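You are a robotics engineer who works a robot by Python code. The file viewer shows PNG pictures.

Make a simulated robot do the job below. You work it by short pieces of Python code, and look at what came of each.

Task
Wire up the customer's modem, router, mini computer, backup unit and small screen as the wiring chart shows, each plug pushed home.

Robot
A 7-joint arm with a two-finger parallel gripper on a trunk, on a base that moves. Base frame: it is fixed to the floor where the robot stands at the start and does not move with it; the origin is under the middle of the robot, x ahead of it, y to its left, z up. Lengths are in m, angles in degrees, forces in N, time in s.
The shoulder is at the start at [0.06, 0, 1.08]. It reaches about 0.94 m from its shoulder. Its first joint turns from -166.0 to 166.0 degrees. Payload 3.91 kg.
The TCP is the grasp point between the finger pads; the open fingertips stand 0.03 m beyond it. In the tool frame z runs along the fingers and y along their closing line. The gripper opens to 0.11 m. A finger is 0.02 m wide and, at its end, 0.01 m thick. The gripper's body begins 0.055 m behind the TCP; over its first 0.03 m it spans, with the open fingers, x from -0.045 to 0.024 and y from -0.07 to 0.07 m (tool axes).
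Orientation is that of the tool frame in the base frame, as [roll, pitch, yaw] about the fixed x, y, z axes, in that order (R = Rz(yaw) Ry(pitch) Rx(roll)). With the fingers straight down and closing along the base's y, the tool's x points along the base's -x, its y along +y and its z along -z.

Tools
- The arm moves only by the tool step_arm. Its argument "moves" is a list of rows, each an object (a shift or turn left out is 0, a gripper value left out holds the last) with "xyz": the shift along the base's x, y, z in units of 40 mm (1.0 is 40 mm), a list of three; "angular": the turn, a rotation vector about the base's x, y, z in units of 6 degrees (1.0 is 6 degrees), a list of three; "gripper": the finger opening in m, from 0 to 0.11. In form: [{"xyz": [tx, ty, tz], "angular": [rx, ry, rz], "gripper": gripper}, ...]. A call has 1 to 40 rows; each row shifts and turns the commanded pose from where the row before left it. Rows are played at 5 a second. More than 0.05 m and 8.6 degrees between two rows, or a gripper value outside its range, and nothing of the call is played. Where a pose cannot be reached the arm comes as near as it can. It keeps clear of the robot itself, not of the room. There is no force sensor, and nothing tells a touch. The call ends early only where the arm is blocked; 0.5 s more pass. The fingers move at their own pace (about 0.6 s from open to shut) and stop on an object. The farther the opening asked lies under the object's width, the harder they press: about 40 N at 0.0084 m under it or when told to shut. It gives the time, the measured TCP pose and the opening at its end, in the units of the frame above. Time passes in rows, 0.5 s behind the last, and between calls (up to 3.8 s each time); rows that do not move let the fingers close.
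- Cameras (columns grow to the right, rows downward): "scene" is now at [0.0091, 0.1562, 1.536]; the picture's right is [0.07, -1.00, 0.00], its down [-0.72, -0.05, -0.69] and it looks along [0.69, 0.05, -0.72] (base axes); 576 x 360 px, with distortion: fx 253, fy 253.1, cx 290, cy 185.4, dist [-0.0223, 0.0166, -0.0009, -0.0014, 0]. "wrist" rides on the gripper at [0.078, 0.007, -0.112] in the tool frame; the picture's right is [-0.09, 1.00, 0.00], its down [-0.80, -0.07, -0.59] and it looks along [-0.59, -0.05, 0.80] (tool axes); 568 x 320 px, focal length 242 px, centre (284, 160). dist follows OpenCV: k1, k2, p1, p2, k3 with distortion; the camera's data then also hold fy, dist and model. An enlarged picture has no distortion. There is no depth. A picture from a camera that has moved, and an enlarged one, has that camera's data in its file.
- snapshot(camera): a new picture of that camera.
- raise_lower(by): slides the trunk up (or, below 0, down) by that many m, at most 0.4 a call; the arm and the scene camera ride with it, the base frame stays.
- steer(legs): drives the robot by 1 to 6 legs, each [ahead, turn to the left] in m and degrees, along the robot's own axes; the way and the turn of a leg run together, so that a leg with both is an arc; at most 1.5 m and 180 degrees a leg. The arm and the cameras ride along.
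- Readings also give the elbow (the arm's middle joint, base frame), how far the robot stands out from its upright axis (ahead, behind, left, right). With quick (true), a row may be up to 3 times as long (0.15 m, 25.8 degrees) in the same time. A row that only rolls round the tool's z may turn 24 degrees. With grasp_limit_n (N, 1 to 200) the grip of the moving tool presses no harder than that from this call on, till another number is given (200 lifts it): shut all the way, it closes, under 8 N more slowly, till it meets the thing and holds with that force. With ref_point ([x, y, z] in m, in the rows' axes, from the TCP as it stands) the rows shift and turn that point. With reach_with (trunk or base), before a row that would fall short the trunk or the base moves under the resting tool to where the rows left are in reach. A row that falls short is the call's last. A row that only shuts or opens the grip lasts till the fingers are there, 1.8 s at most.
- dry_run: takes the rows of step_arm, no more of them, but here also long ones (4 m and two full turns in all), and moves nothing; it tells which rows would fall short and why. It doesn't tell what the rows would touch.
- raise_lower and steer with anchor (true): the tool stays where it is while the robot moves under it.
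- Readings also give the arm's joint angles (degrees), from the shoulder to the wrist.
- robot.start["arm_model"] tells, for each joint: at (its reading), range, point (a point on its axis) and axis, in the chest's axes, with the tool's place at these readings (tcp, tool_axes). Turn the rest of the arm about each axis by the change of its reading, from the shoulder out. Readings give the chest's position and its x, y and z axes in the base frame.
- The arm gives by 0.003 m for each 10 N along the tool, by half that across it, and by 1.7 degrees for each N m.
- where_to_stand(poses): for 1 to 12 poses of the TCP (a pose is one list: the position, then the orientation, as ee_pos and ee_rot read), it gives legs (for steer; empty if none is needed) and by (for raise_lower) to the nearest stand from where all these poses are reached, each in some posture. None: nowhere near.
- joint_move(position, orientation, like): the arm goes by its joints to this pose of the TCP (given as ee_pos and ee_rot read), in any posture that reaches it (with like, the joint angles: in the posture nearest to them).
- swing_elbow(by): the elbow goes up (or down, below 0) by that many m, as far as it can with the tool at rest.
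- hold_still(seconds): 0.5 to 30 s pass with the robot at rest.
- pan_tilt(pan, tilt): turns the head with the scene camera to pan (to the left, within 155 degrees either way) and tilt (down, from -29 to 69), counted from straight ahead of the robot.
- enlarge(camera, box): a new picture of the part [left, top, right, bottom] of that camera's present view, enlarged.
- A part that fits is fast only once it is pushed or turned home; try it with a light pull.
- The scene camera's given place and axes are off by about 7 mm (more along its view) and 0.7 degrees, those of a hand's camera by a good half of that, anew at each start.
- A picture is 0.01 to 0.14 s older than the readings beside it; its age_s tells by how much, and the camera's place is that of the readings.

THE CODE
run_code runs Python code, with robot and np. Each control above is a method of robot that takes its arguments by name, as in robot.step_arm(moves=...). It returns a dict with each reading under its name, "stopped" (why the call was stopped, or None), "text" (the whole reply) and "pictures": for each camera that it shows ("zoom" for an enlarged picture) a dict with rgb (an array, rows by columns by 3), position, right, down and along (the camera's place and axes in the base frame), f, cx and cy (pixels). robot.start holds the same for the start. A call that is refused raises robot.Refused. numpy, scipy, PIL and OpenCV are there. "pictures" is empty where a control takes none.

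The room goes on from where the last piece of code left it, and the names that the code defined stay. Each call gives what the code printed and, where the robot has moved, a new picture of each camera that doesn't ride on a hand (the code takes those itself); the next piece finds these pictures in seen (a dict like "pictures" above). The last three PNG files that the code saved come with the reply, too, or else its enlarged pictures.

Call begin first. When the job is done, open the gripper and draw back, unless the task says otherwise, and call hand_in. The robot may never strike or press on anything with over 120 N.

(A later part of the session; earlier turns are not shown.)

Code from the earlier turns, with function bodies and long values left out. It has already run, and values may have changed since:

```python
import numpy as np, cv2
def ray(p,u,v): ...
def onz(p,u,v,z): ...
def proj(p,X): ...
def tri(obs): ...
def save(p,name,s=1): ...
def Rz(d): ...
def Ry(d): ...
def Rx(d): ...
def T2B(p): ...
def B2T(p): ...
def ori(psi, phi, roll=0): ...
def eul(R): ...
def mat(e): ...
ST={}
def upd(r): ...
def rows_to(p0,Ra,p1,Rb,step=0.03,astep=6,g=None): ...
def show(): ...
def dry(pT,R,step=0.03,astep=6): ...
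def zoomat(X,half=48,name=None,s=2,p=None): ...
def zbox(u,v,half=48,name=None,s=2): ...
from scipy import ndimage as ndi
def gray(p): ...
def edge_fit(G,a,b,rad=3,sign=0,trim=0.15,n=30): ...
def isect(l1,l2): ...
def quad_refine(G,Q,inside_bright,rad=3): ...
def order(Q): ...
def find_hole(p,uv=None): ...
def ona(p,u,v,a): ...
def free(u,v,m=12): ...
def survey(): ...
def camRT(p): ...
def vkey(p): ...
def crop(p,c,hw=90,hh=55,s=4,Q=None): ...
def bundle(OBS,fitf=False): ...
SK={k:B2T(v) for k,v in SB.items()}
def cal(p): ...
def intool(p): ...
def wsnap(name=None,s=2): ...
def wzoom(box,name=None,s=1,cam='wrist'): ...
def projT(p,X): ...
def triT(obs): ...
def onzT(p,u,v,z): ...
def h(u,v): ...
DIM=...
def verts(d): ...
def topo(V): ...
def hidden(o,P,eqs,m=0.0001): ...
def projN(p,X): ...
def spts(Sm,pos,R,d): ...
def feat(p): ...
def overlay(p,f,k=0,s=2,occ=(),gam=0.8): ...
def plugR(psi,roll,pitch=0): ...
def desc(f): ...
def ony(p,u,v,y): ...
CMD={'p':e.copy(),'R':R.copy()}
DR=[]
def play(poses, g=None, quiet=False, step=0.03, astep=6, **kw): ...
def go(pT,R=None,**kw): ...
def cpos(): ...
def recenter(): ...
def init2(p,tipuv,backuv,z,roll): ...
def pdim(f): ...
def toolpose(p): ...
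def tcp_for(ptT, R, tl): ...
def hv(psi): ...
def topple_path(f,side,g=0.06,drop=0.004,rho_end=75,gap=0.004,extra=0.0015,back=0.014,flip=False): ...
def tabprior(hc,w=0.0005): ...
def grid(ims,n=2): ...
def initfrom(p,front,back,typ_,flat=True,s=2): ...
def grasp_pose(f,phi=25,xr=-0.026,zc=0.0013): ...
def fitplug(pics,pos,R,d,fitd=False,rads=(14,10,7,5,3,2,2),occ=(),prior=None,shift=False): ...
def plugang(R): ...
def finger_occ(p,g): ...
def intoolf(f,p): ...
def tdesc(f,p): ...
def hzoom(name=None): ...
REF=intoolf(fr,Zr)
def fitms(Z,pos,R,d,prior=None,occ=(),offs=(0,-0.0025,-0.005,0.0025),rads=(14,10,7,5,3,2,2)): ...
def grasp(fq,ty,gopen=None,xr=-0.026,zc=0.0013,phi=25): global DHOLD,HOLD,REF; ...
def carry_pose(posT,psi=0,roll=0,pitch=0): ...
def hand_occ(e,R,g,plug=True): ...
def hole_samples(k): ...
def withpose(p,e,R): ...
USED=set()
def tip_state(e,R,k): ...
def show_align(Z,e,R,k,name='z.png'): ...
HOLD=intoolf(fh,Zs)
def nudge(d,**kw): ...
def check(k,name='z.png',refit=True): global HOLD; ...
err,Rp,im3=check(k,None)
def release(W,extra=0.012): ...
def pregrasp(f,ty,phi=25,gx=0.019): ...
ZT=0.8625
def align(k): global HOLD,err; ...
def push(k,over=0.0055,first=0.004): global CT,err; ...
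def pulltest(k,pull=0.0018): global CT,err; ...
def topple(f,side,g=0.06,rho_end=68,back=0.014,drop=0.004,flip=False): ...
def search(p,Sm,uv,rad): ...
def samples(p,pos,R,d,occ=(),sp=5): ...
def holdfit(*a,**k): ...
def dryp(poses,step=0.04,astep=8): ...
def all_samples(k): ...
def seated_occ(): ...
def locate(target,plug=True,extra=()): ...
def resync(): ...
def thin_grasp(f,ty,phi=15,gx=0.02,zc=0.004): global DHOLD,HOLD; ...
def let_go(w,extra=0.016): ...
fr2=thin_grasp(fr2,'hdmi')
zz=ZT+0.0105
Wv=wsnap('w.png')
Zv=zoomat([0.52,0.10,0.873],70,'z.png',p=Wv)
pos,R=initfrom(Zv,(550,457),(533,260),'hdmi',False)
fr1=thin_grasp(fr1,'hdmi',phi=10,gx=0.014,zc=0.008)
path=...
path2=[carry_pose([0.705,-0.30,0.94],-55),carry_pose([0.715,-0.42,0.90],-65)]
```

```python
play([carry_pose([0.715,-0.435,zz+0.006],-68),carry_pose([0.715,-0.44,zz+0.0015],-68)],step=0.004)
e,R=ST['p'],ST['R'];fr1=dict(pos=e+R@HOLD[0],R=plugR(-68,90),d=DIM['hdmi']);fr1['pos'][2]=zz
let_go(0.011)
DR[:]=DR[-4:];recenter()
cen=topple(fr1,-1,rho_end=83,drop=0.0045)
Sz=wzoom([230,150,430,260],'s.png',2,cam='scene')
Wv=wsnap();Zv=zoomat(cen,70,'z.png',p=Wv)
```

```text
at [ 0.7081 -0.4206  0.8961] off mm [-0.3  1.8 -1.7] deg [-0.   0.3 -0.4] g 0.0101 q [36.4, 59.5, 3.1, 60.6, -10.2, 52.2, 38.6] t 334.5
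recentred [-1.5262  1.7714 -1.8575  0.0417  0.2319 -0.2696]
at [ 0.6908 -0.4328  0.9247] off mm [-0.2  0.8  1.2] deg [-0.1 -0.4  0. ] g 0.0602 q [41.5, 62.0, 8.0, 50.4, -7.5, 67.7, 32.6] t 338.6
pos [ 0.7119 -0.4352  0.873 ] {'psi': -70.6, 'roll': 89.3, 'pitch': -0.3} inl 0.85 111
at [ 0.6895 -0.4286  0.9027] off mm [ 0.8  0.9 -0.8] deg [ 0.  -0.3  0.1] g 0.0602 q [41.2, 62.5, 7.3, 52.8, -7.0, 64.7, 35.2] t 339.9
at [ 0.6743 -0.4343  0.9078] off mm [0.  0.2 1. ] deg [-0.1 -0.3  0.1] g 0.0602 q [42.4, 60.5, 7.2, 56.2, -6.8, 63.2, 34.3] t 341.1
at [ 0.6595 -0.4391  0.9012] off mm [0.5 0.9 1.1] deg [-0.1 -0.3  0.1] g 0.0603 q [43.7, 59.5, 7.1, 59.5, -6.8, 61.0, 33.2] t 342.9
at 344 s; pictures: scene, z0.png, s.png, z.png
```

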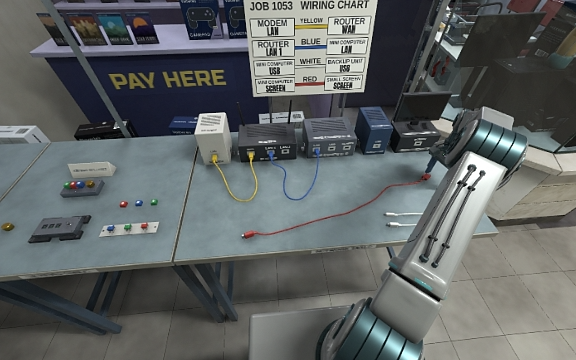

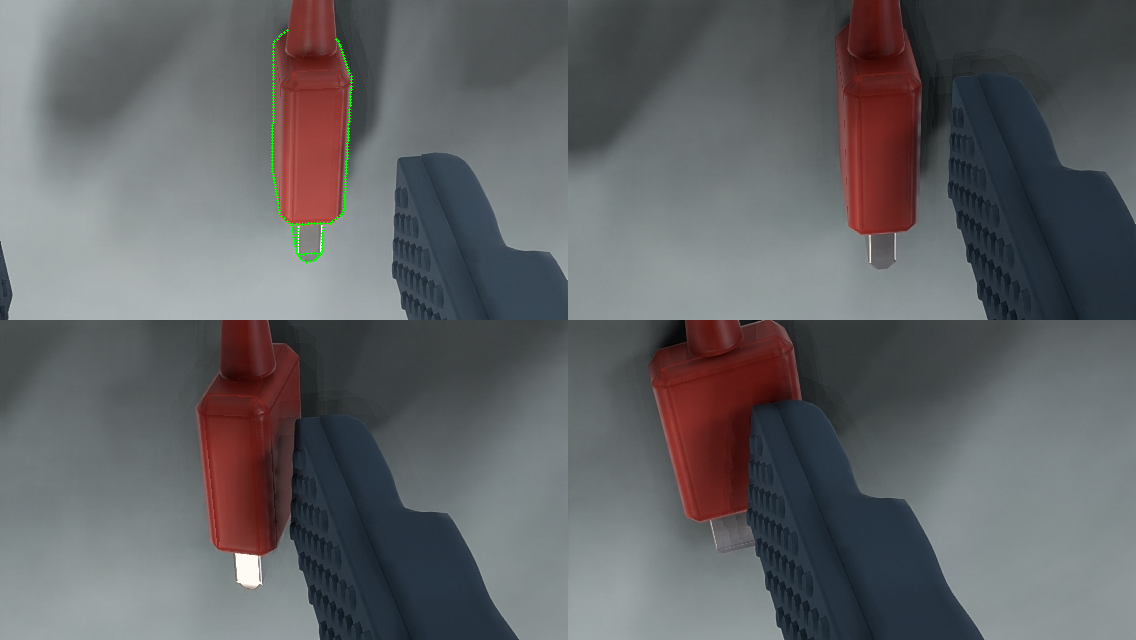

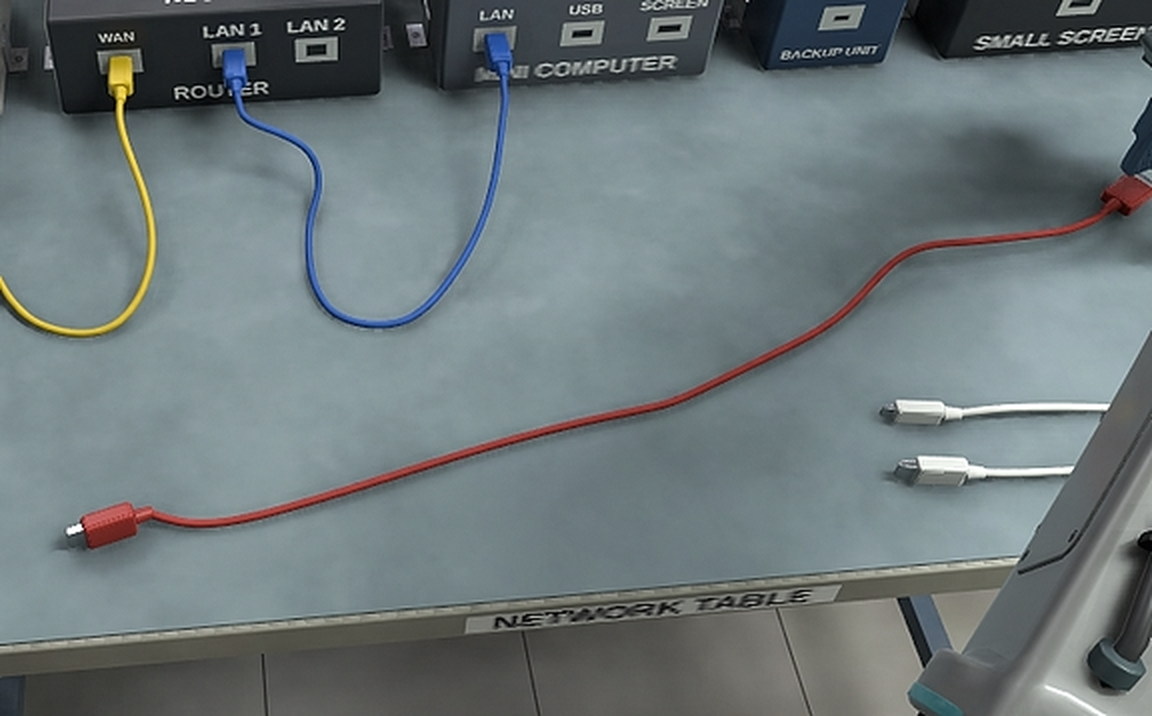

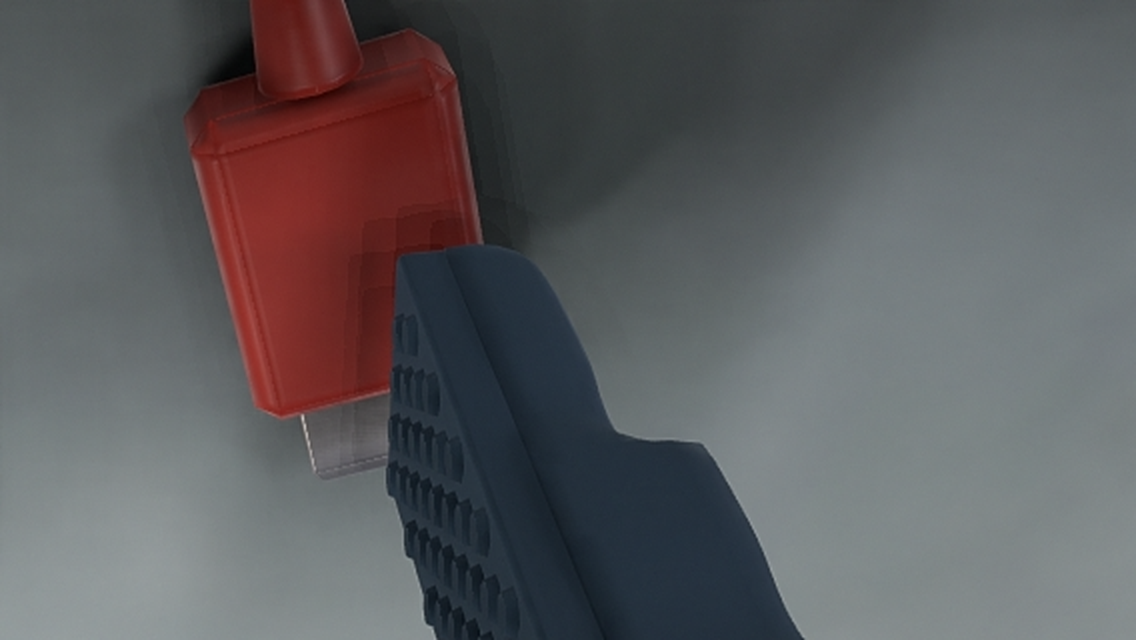

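```python
pos,R=initfrom(Zv,(380,392),(322,115),'hdmi')
f=fitms(Zv,pos,R,DIM['hdmi'],prior=tabprior(0.0055,0.0003),occ=finger_occ(Zv,0.06),rads=(20,14,10,7,5,3,2,2));desc(f)
nudge([0,0,0.02],quiet=True)
fq=pregrasp(f,'hdmi')
if fq['inl']>0.6 and abs(plugang(fq['R'])['roll'])<6: grasp(fq,'hdmi',zc=0.001)
```

```text
pos [ 0.693  -0.4399  0.8682] {'psi': -59.0, 'roll': 0.0, 'pitch': -0.3} inl 0.69 102
at [ 0.6806 -0.4158  0.908 ] off mm [ 1.   1.  -0.5] deg [ 0.2 -0.3  0.3] g 0.04 q [33.2, 48.6, -2.4, 83.9, -18.2, 25.5, 39.0] t 346.9
pos [ 0.6923 -0.4369  0.8685] {'psi': -58.8, 'roll': -0.2, 'pitch': 0.1} inl 0.9 144
at [ 0.6799 -0.4139  0.893 ] off mm [ 1.  -0.1  2.8] deg [ 0.2 -0.3  0.1] g 0.04 q [32.4, 49.9, -3.4, 84.7, -18.4, 23.4, 39.9] t 348.1
pos [ 0.6922 -0.4375  0.8686] {'psi': -58.8, 'roll': -0.3, 'pitch': -0.1} inl 0.95 171
in tool mm [-14.77  -1.67  32.07] roll,pitch(down+),yaw vs phi25 [-0.51  0.11 -0.04] tip [-22.92  -1.68  35.89] inl 0.95 171
at [ 0.68   -0.4135  0.8929] off mm [1.2 0.2 2.7] deg [ 0.3 -0.1  0.1] g 0.0196 q [32.3, 49.9, -3.4, 84.7, -18.3, 23.6, 39.9] t 349.7
at [ 0.6792 -0.414   0.911 ] off mm [ 0.3 -0.3  0.8] deg [ 0.3 -0.1 -0.1] g 0.0196 q [33.6, 47.9, -1.6, 84.5, -19.6, 25.9, 40.1] t 351.1
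in tool mm [-14.98  -0.5   32.08] roll,pitch(down+),yaw vs phi25 [0.02 0.58 0.  ] tip [-23.09  -0.5   35.97] inl 0.84 85
at 351 s; pictures: scene, z0.png, z.png
```

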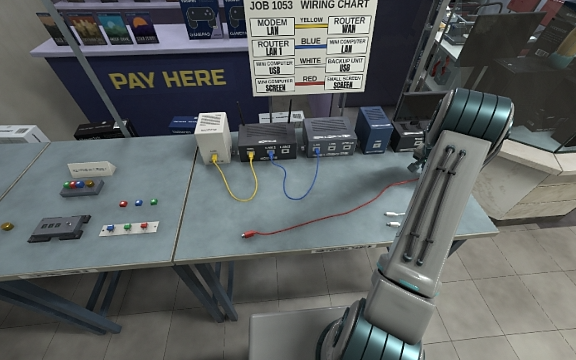

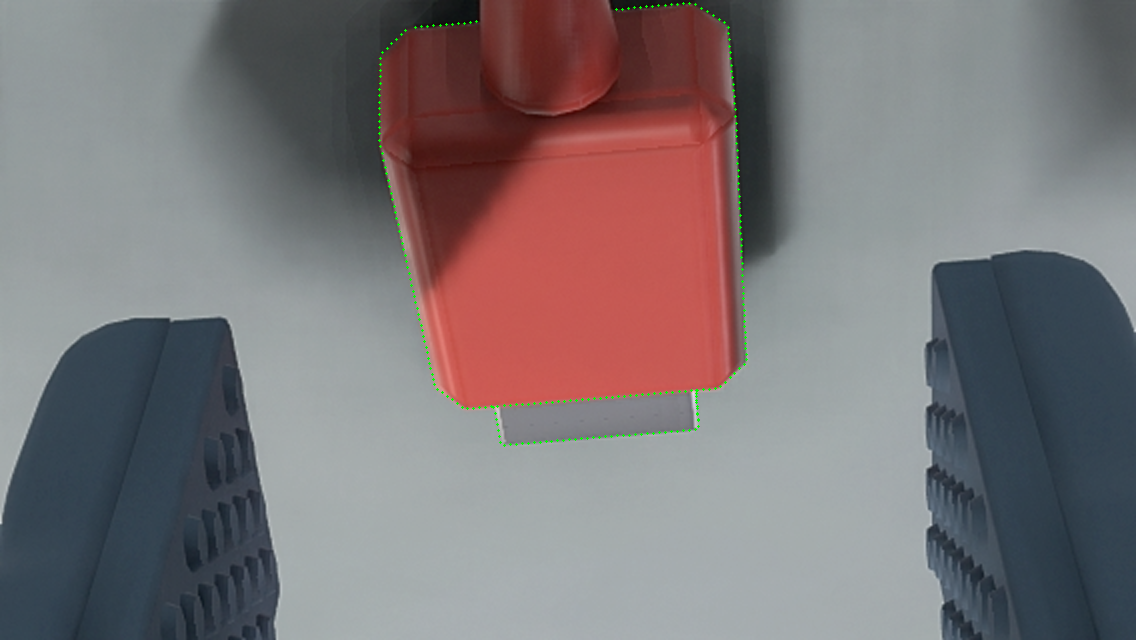

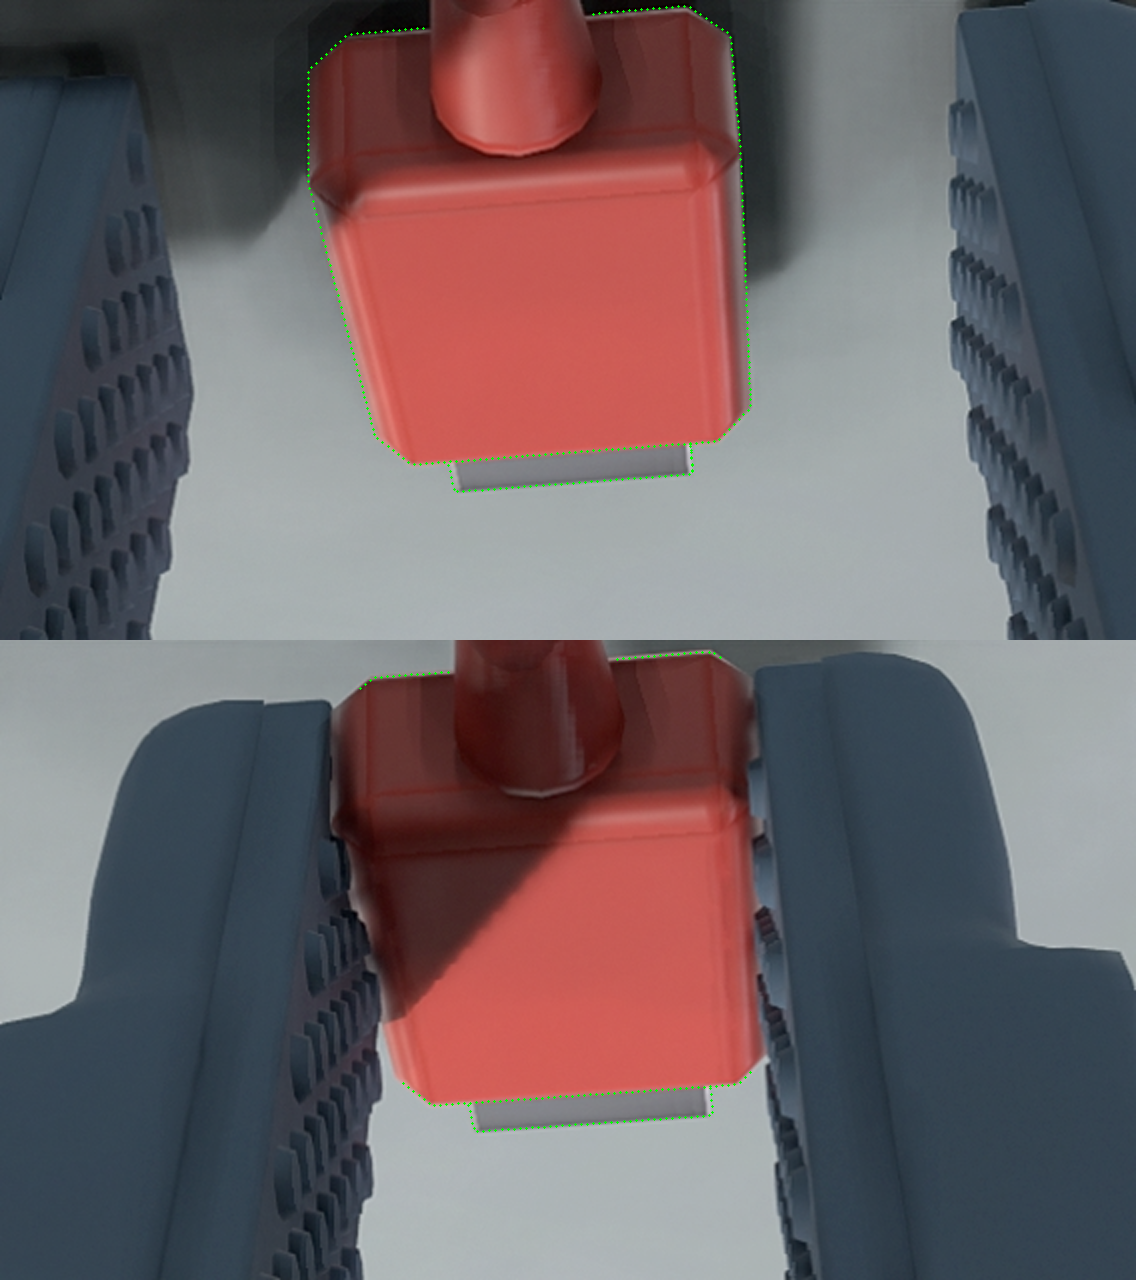

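```python
k='sscr'
path=[carry_pose([0.72,-0.443,0.905],-35),carry_pose([0.77,SK[k][1],SK[k][2]],0)]
if dryp(path+[carry_pose(SK[k]+[0.008,0,0])]):
    play(path,step=0.01,astep=4);align(k)
```

```text
10 every row is in reach
at [ 0.7433 -0.4437  0.9312] off mm [ 0.6 -1.2 -1.9] deg [ 0.  -0.   0.2] g 0.0196 q [57.9, 63.4, 38.0, 59.4, -22.5, 44.9, -31.5] t 354.5
in tool mm [-14.96  -0.57  32.07] roll,pitch(down+),yaw vs phi25 [ 0.03  0.76 -0.01] tip [-23.06  -0.57  35.98] inl 0.9 88
 located by [('busb', 112, 0.22), ('sscr', 80, 0.28)] vs readings mm [-0.3 -0.2 -0.2]
 tip-socket mm [-17.85  -0.32  -0.62] body gap 26.85 {'psi': 0.1, 'roll': -0.0, 'pitch': -0.2}
in tool mm [-14.95  -0.53  32.03] roll,pitch(down+),yaw vs phi25 [ 0.04 -0.07 -0.04] tip [-23.11  -0.54  35.82] inl 0.86 86
 located by [('busb', 112, 0.22), ('sscr', 46, 0.16)] vs readings mm [ 0.3 -1.4 -0.6]
 tip-socket mm [-2.82 -0.65 -0.39] body gap 11.82 {'psi': 0.1, 'roll': 0.0, 'pitch': -0.2}
in tool mm [-14.95  -0.53  32.03] roll,pitch(down+),yaw vs phi25 [ 0.03 -0.11 -0.04] tip [-23.12  -0.54  35.81] inl 0.85 86
 located by [('busb', 112, 0.22), ('sscr', 42, 0.19)] vs readings mm [-0.2 -0.2 -0.5]
 tip-socket mm [-2.66  0.47  0.54] body gap 11.66 {'psi': 0.1, 'roll': -0.0, 'pitch': -0.2}
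at 358 s; pictures: scene, z.png
```

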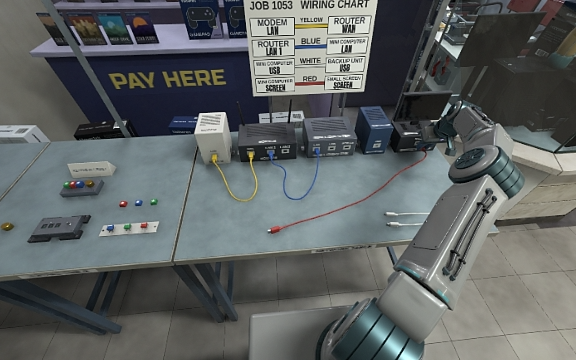

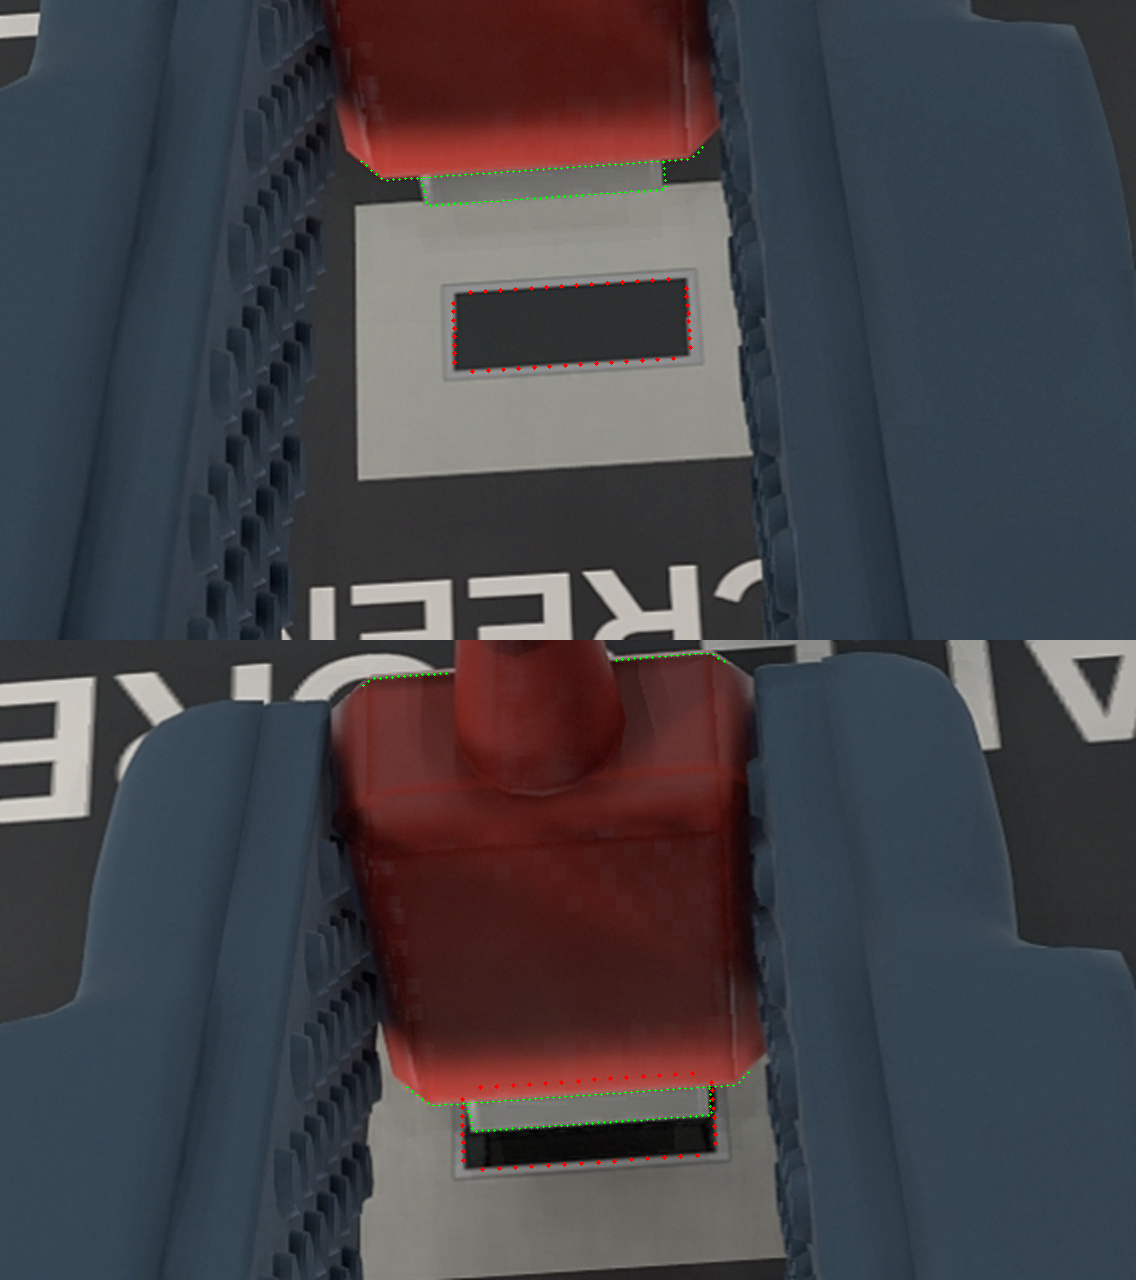

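```python
def settle(): play([(cpos(),CMD['R'])]*1,quiet=True);robot.hold_still(seconds=0.8)
def trim(k,tol=0.0002,n=3):
    global err
    for i in range(n):
        if max(abs(err[1]),abs(err[2]))<tol: break
        nudge([0,-err[1]*0.85,-err[2]*0.85],step=0.0004,quiet=True);settle();err,Rp,im=check(k,None)
def align(k):
    global HOLD,err
    l=DHOLD[4]
    play([carry_pose(SK[k]-[l+0.018,0,0])],step=0.008,quiet=True);settle()
    Zs=hzoom();fh=holdfit(Zs,REF,DHOLD);HOLD=intoolf(fh,Zs)
    e,R,pp=locate(k);err,Rp=tip_state(e,R,k);im0=show_align(pp.get(k,Zs),e,R,k,None)
    nudge([-0.003-err[0],-err[1],-err[2]],step=0.003,quiet=True);settle()
    err,Rp,im1=check(k,None);trim(k)
    err,Rp,im1=check(k,None)
    save(np.vstack([im0,im1]),'z0.png')
trim(k)
if max(abs(err[1]),abs(err[2]))<0.0004: push(k,first=0.003)
```

```text
in tool mm [-14.96  -0.53  32.03] roll,pitch(down+),yaw vs phi25 [ 0.02 -0.06 -0.01] tip [-23.12  -0.53  35.83] inl 0.85 86
 located by [('busb', 112, 0.2), ('sscr', 44, 0.17)] vs readings mm [ 0.  -0.9 -0.4]
 tip-socket mm [-2.69 -0.65  0.28] body gap 11.69 {'psi': 0.1, 'roll': 0.0, 'pitch': -0.2}
in tool mm [-14.96  -0.53  32.03] roll,pitch(down+),yaw vs phi25 [ 0.03 -0.13 -0.06] tip [-23.13  -0.54  35.81] inl 0.84 86
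 located by [('busb', 112, 0.17), ('sscr', 42, 0.16)] vs readings mm [-0.6 -1.  -0.8]
 tip-socket mm [-2.54  0.29  0.04] body gap 11.54 {'psi': 0.1, 'roll': 0.0, 'pitch': -0.2}
in tool mm [-14.96  -0.53  32.02] roll,pitch(down+),yaw vs phi25 [ 0.03 -0.14 -0.06] tip [-23.13  -0.54  35.81] inl 0.86 86
 located by [('busb', 112, 0.18), ('sscr', 42, 0.17)] vs readings mm [-0.5 -0.9 -0.9]
 tip-socket mm [-2.51  0.29  0.02] body gap 11.51 {'psi': 0.1, 'roll': 0.0, 'pitch': -0.2}
aim 3.0
in tool mm [-14.93  -0.54  32.01] roll,pitch(down+),yaw vs phi25 [ 0.07 -0.07 -0.03] tip [-23.09  -0.55  35.8 ] inl 0.94 89
 located by [('busb', 112, 0.21), ('sscr', 38, 0.2)] vs readings mm [-0.6 -0.6 -0.8]
 tip-socket mm [ 1.02 -0.65 -0.05] body gap 7.98 {'psi': 0.1, 'roll': 0.1, 'pitch': -0.3}
aim 6.8
in tool mm [-14.92  -0.55  32.09] roll,pitch(down+),yaw vs phi25 [ 0.06  1.03 -0.01] tip [-23.01  -0.55  36.04] inl 0.9 89
 located by [('busb', 112, 0.47), ('sscr', 37, 0.19)] vs readings mm [-1.3 -0.4 -0.4]
 tip-socket mm [ 3.23 -0.07  0.01] body gap 5.77 {'psi': 0.2, 'roll': 0.1, 'pitch': -0.5}
LAGGING - stop
depths [1.02 3.23]
at 366 s; pictures: scene, z.png
```

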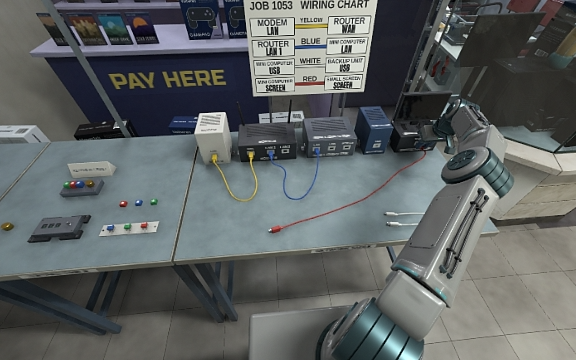

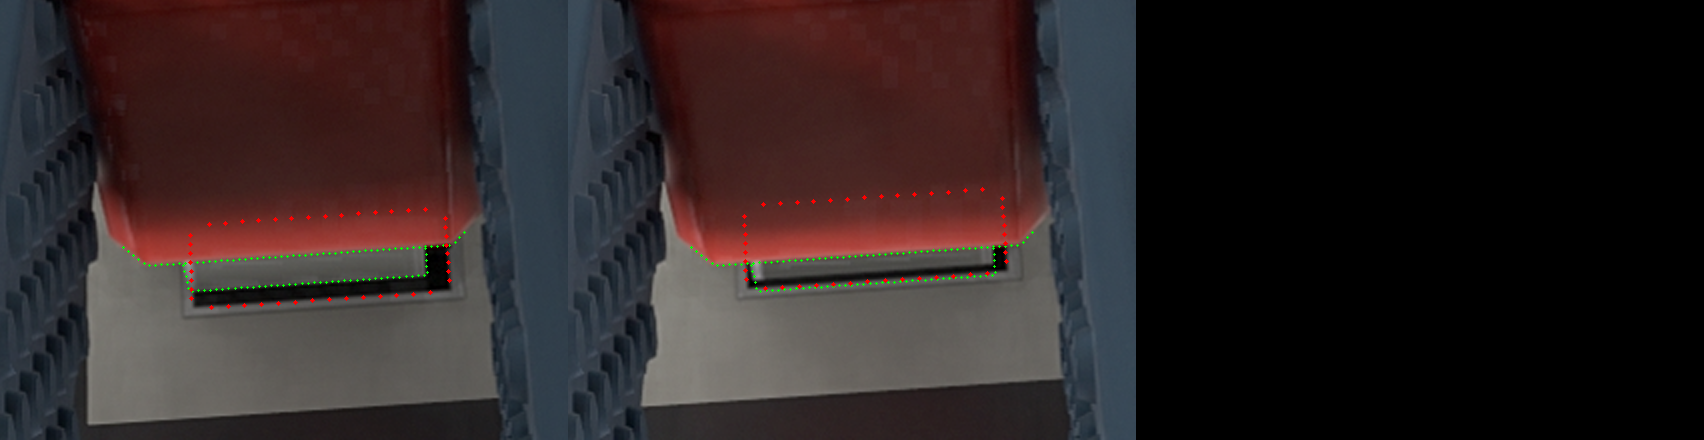

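```python
def push_on(k,tgts):
    global err,CT
    ims=[];hist=[]
    for tgt in tgts:
        nudge([tgt-CT,0,0],step=0.0006,quiet=True);CT=tgt
        print('aim',round(CT*1000,1));err,Rp,im=check(k,None);ims.append(im[200:,284:852]);hist.append(err[0])
        if CT-err[0]>0.0068: print('large lag, stop');break
    save(grid(ims,3),'z.png');print('depths',np.round(np.array(hist)*1000,2))
push_on(k,[0.0085,0.010,0.0115,0.013,0.0145])
```

```text
aim 8.5
in tool mm [-14.93  -0.54  32.08] roll,pitch(down+),yaw vs phi25 [ 0.05  0.99 -0.01] tip [-23.01  -0.55  36.03] inl 0.93 89
 located by [('busb', 112, 0.46), ('sscr', 36, 0.18)] vs readings mm [-1.5 -0.4 -0.3]
 tip-socket mm [ 3.76 -0.03  0.04] body gap 5.24 {'psi': 0.2, 'roll': 0.1, 'pitch': -0.6}
aim 10.0
in tool mm [-14.94  -0.53  32.08] roll,pitch(down+),yaw vs phi25 [0.05 0.95 0.01] tip [-23.03  -0.53  36.02] inl 0.69 89
 located by [('busb', 112, 0.19), ('sscr', 33, 0.25)] vs readings mm [-0.8  1.  -0.9]
 tip-socket mm [ 5.57  1.42 -0.54] body gap 3.43 {'psi': 0.2, 'roll': 0.1, 'pitch': -0.6}
aim 11.5
in tool mm [-14.96  -0.5   32.06] roll,pitch(down+),yaw vs phi25 [ 0.01  0.41 -0.03] tip [-23.09  -0.51  35.92] inl 0.4 89
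 located by [('busb', 112, 0.2), ('sscr', 19, 0.01)] vs readings mm [-1.2  0.4 -1. ]
 tip-socket mm [ 7.42  0.7  -0.49] body gap 1.58 {'psi': 0.1, 'roll': 0.1, 'pitch': -0.6}
aim 13.0
in tool mm [-14.93  -0.51  32.02] roll,pitch(down+),yaw vs phi25 [ 0.01 -0.    0.  ] tip [-23.09  -0.51  35.82] inl 0.54 89
 located by [('sscr', 18, 0.01)] vs readings mm [-0.4  0.  -0.8]
 tip-socket mm [ 9.88  0.78 -0.56] body gap -0.88 {'psi': 0.1, 'roll': 0.1, 'pitch': -0.7}
aim 14.5
in tool mm [-14.93  -0.51  32.04] roll,pitch(down+),yaw vs phi25 [-0.01  0.14 -0.  ] tip [-23.07  -0.51  35.86] inl 0.53 89
 located by [('sscr', 18, 0.88)] vs readings mm [0. 0. 0.]
 tip-socket mm [11.22  0.82  0.84] body gap -2.22 {'psi': 0.1, 'roll': 0.1, 'pitch': -0.7}
depths [ 3.76  5.57  7.42  9.88 11.22]
at 369 s; pictures: scene, z.png
```

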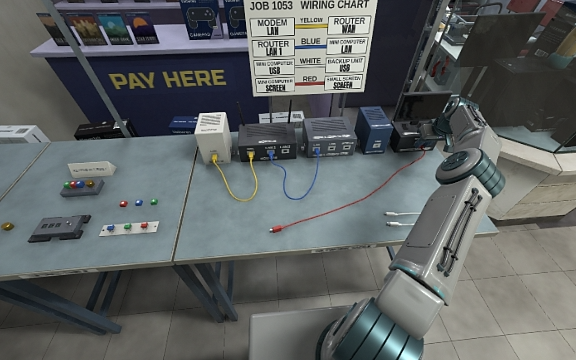

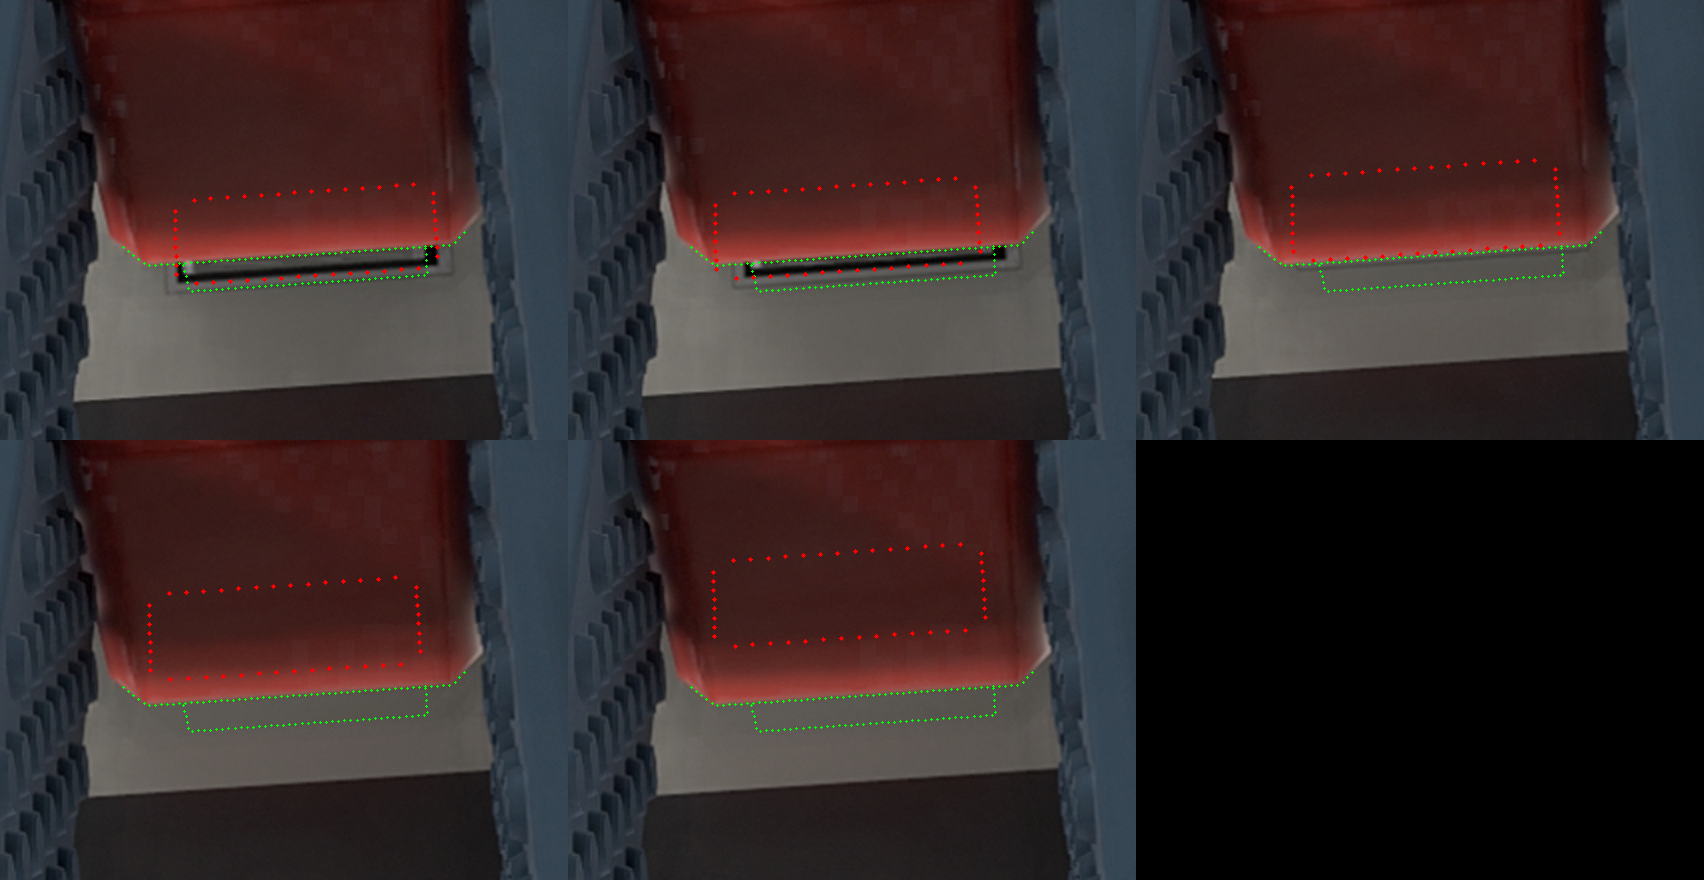

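```python
def gap_now(k):
    Z=hzoom();q=intool(Z);tp,tR=HOLD
    xs=np.arange(-0.004,0.008,0.00005);ys=np.linspace(-0.004,0.004,25);G=gray(Z);prof=[]
    for y in ys:
        P=np.c_[xs,np.full_like(xs,y),np.full_like(xs,0.010)]@tR.T+tp;uv=projN(q,P)
        prof.append(ndi.map_coordinates(G,[uv[:,1],uv[:,0]],order=1,mode='nearest'))
    g=ndi.gaussian_filter1d(np.mean(prof,0),4,order=1,mode='nearest')*(1 if k=='modem' else -1)
    x=xs[g.argmax()];print('aim',round(CT*1000,1),'gap by plate edge mm',round(x*1000,2));return x,Z['rgb']
def aim(t,step=0.0006):
    global CT
    nudge([t-CT,0,0],step=step,quiet=True);CT=t
g0,i0=gap_now(k)
aim(0.0155);g1,i1=gap_now(k)
aim(0.0085);g2,i2=gap_now(k)
aim(0.007);g3,i3=gap_now(k)
aim(0.0095);g4,i4=gap_now(k)
save(grid([i0,i1,i3,i4]),'z.png')
```

```text
aim 14.5 gap by plate edge mm -0.4
aim 15.5 gap by plate edge mm -0.45
aim 8.5 gap by plate edge mm -0.2
aim 7.0 gap by plate edge mm -0.15
aim 9.5 gap by plate edge mm -0.15
at 374 s; pictures: scene, z.png
```

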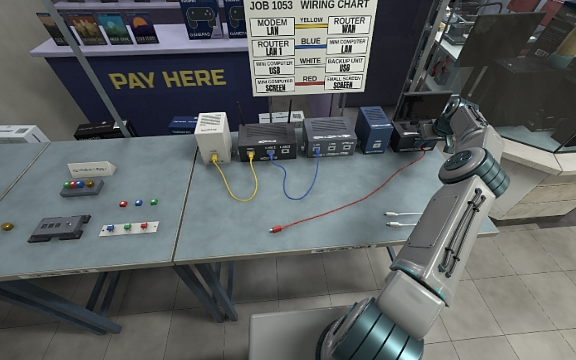

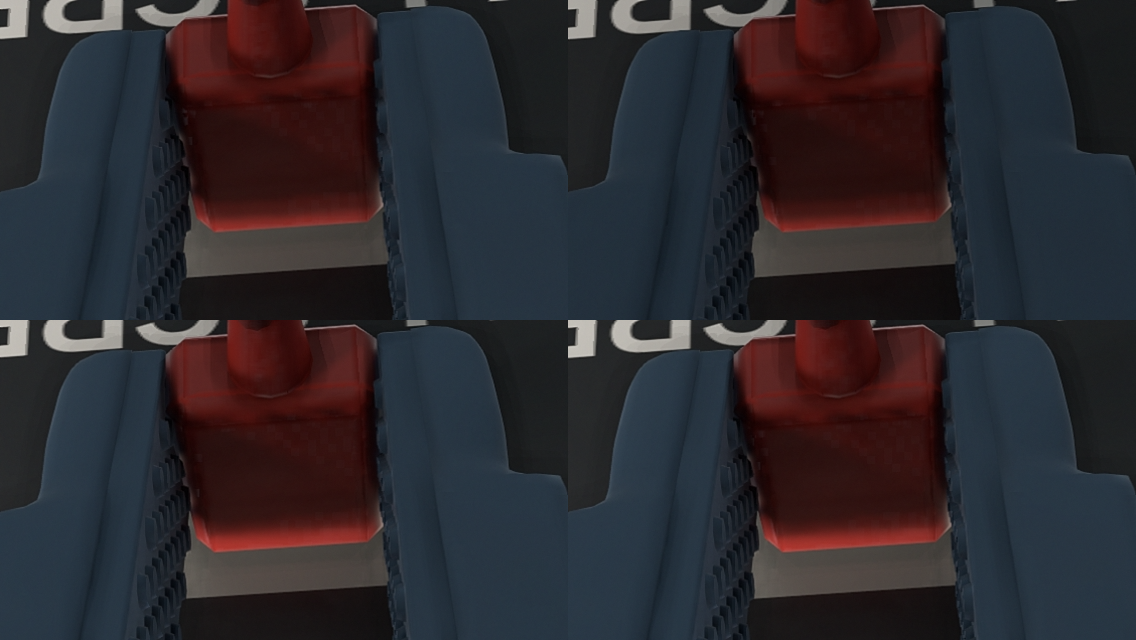

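```python
release(0.021);USED.add(k)
go(cpos()+[-0.03,0,0.03],g=0.09,quiet=True)
Zv=zoomat(SK[k]-[0.012,0,0],55,'z0.png')
a=onzT(seen['scene'],275,230,0.868);print(a)
path=[(np.array([0.62,-0.15,1.03]),ori(40,15)),(np.array([a[0]+0.01,a[1]-0.03,1.0]),ori(105,15)),(np.array([a[0]+0.01,a[1]-0.03,0.95]),ori(105,15))]
if dryp(path):
    play(path)
    Wv=wsnap('w.png');Zv=zoomat(a,70,'z.png',p=Wv)
```

```text
at [ 0.7695 -0.4444  0.9809] off mm [ 1.7 -2.8  0.5] deg [ 0.  -0.2  0.1] g 0.033 q [54.1, 64.0, 39.5, 48.6, -22.7, 53.8, -30.9] t 378.0
[0.5145 0.1477 0.868 ]
19 every row is in reach
at [0.5257 0.1163 0.9497] off mm [ 1.1 -1.4 -0.3] deg [-0.1  0.1  0.1] g 0.09 q [42.9, 40.7, 66.7, 125.5, -34.7, 40.8, -60.6] t 384.2
at 384 s; pictures: scene, z0.png, w.png, z.png
```

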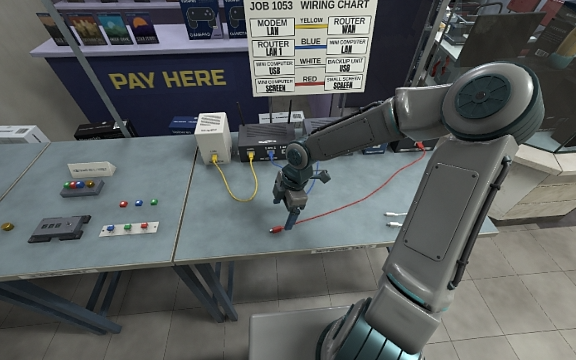

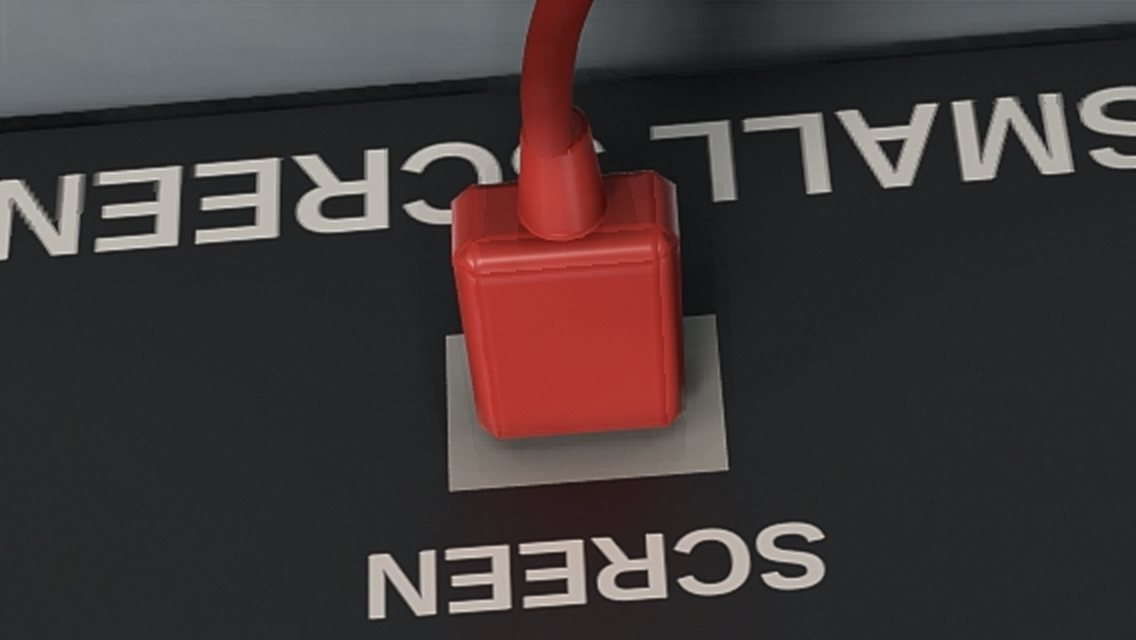

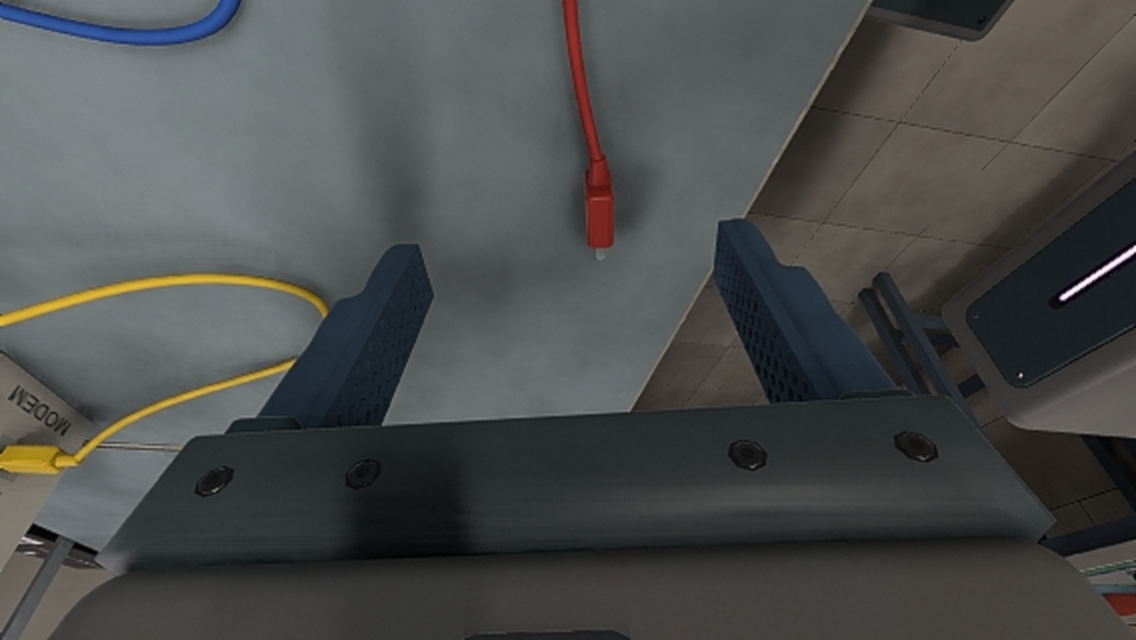

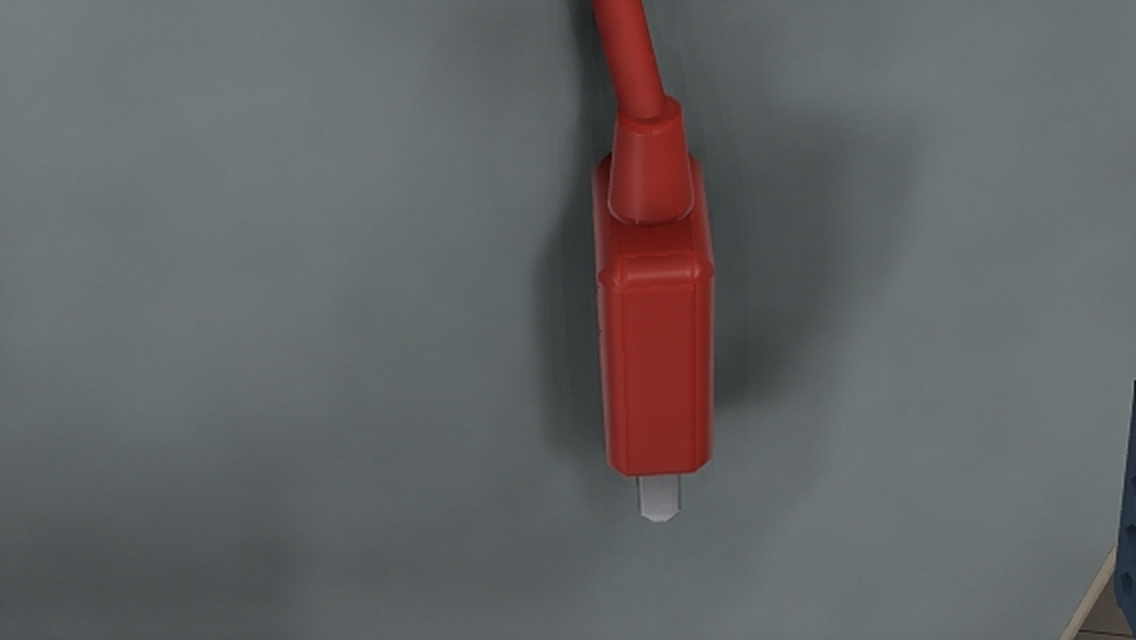

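```python
pos,R=initfrom(Zv,(660,472),(656,275),'hdmi',False)
f=fitms(Zv,pos,R,DIM['hdmi'],prior=tabprior(0.0105,0.0003));desc(f)
P=topple_path(f,+1,g=0.045,rho_end=83,drop=0.0045)
if dryp([P[0],P[1],P[-1]]):
    cen=topple(f,+1,g=0.045,rho_end=83,drop=0.0045)
    nudge([0.012,0,0.025],g=0.07,quiet=True)
    Wv=wsnap();Zv=zoomat(cen,70,'z.png',p=Wv)
```

```text
pos [0.5037 0.1555 0.873 ] {'psi': 103.9, 'roll': 89.5, 'pitch': 0.1} inl 0.86 85
4 every row is in reach
at [0.496  0.1392 0.9238] off mm [ 2.3 -0.3  0.3] deg [-0.1  0.1  0.2] g 0.0453 q [23.0, 32.7, 54.0, 130.3, -45.0, 38.2, -40.3] t 386.3
pos [0.5038 0.1552 0.873 ] {'psi': 104.1, 'roll': 90.3, 'pitch': 0.1} inl 0.93 107
at [0.4958 0.1384 0.9041] off mm [ 1.8 -0.7  0.6] deg [-0.1  0.1  0. ] g 0.0453 q [20.2, 34.5, 50.4, 130.7, -48.4, 35.8, -37.5] t 387.5
at [0.4817 0.1342 0.9079] off mm [ 2.5 -1.3  1.1] deg [-0.1  0.1  0. ] g 0.0453 q [21.0, 32.6, 51.0, 133.3, -48.0, 34.5, -37.0] t 388.9
at [0.4643 0.1304 0.9021] off mm [ 0.8 -1.2  2. ] deg [-0.1  0.1  0. ] g 0.0453 q [21.3, 32.3, 51.2, 136.3, -50.7, 32.6, -33.6] t 390.7
at 393 s; pictures: scene, z0.png, z.png
```

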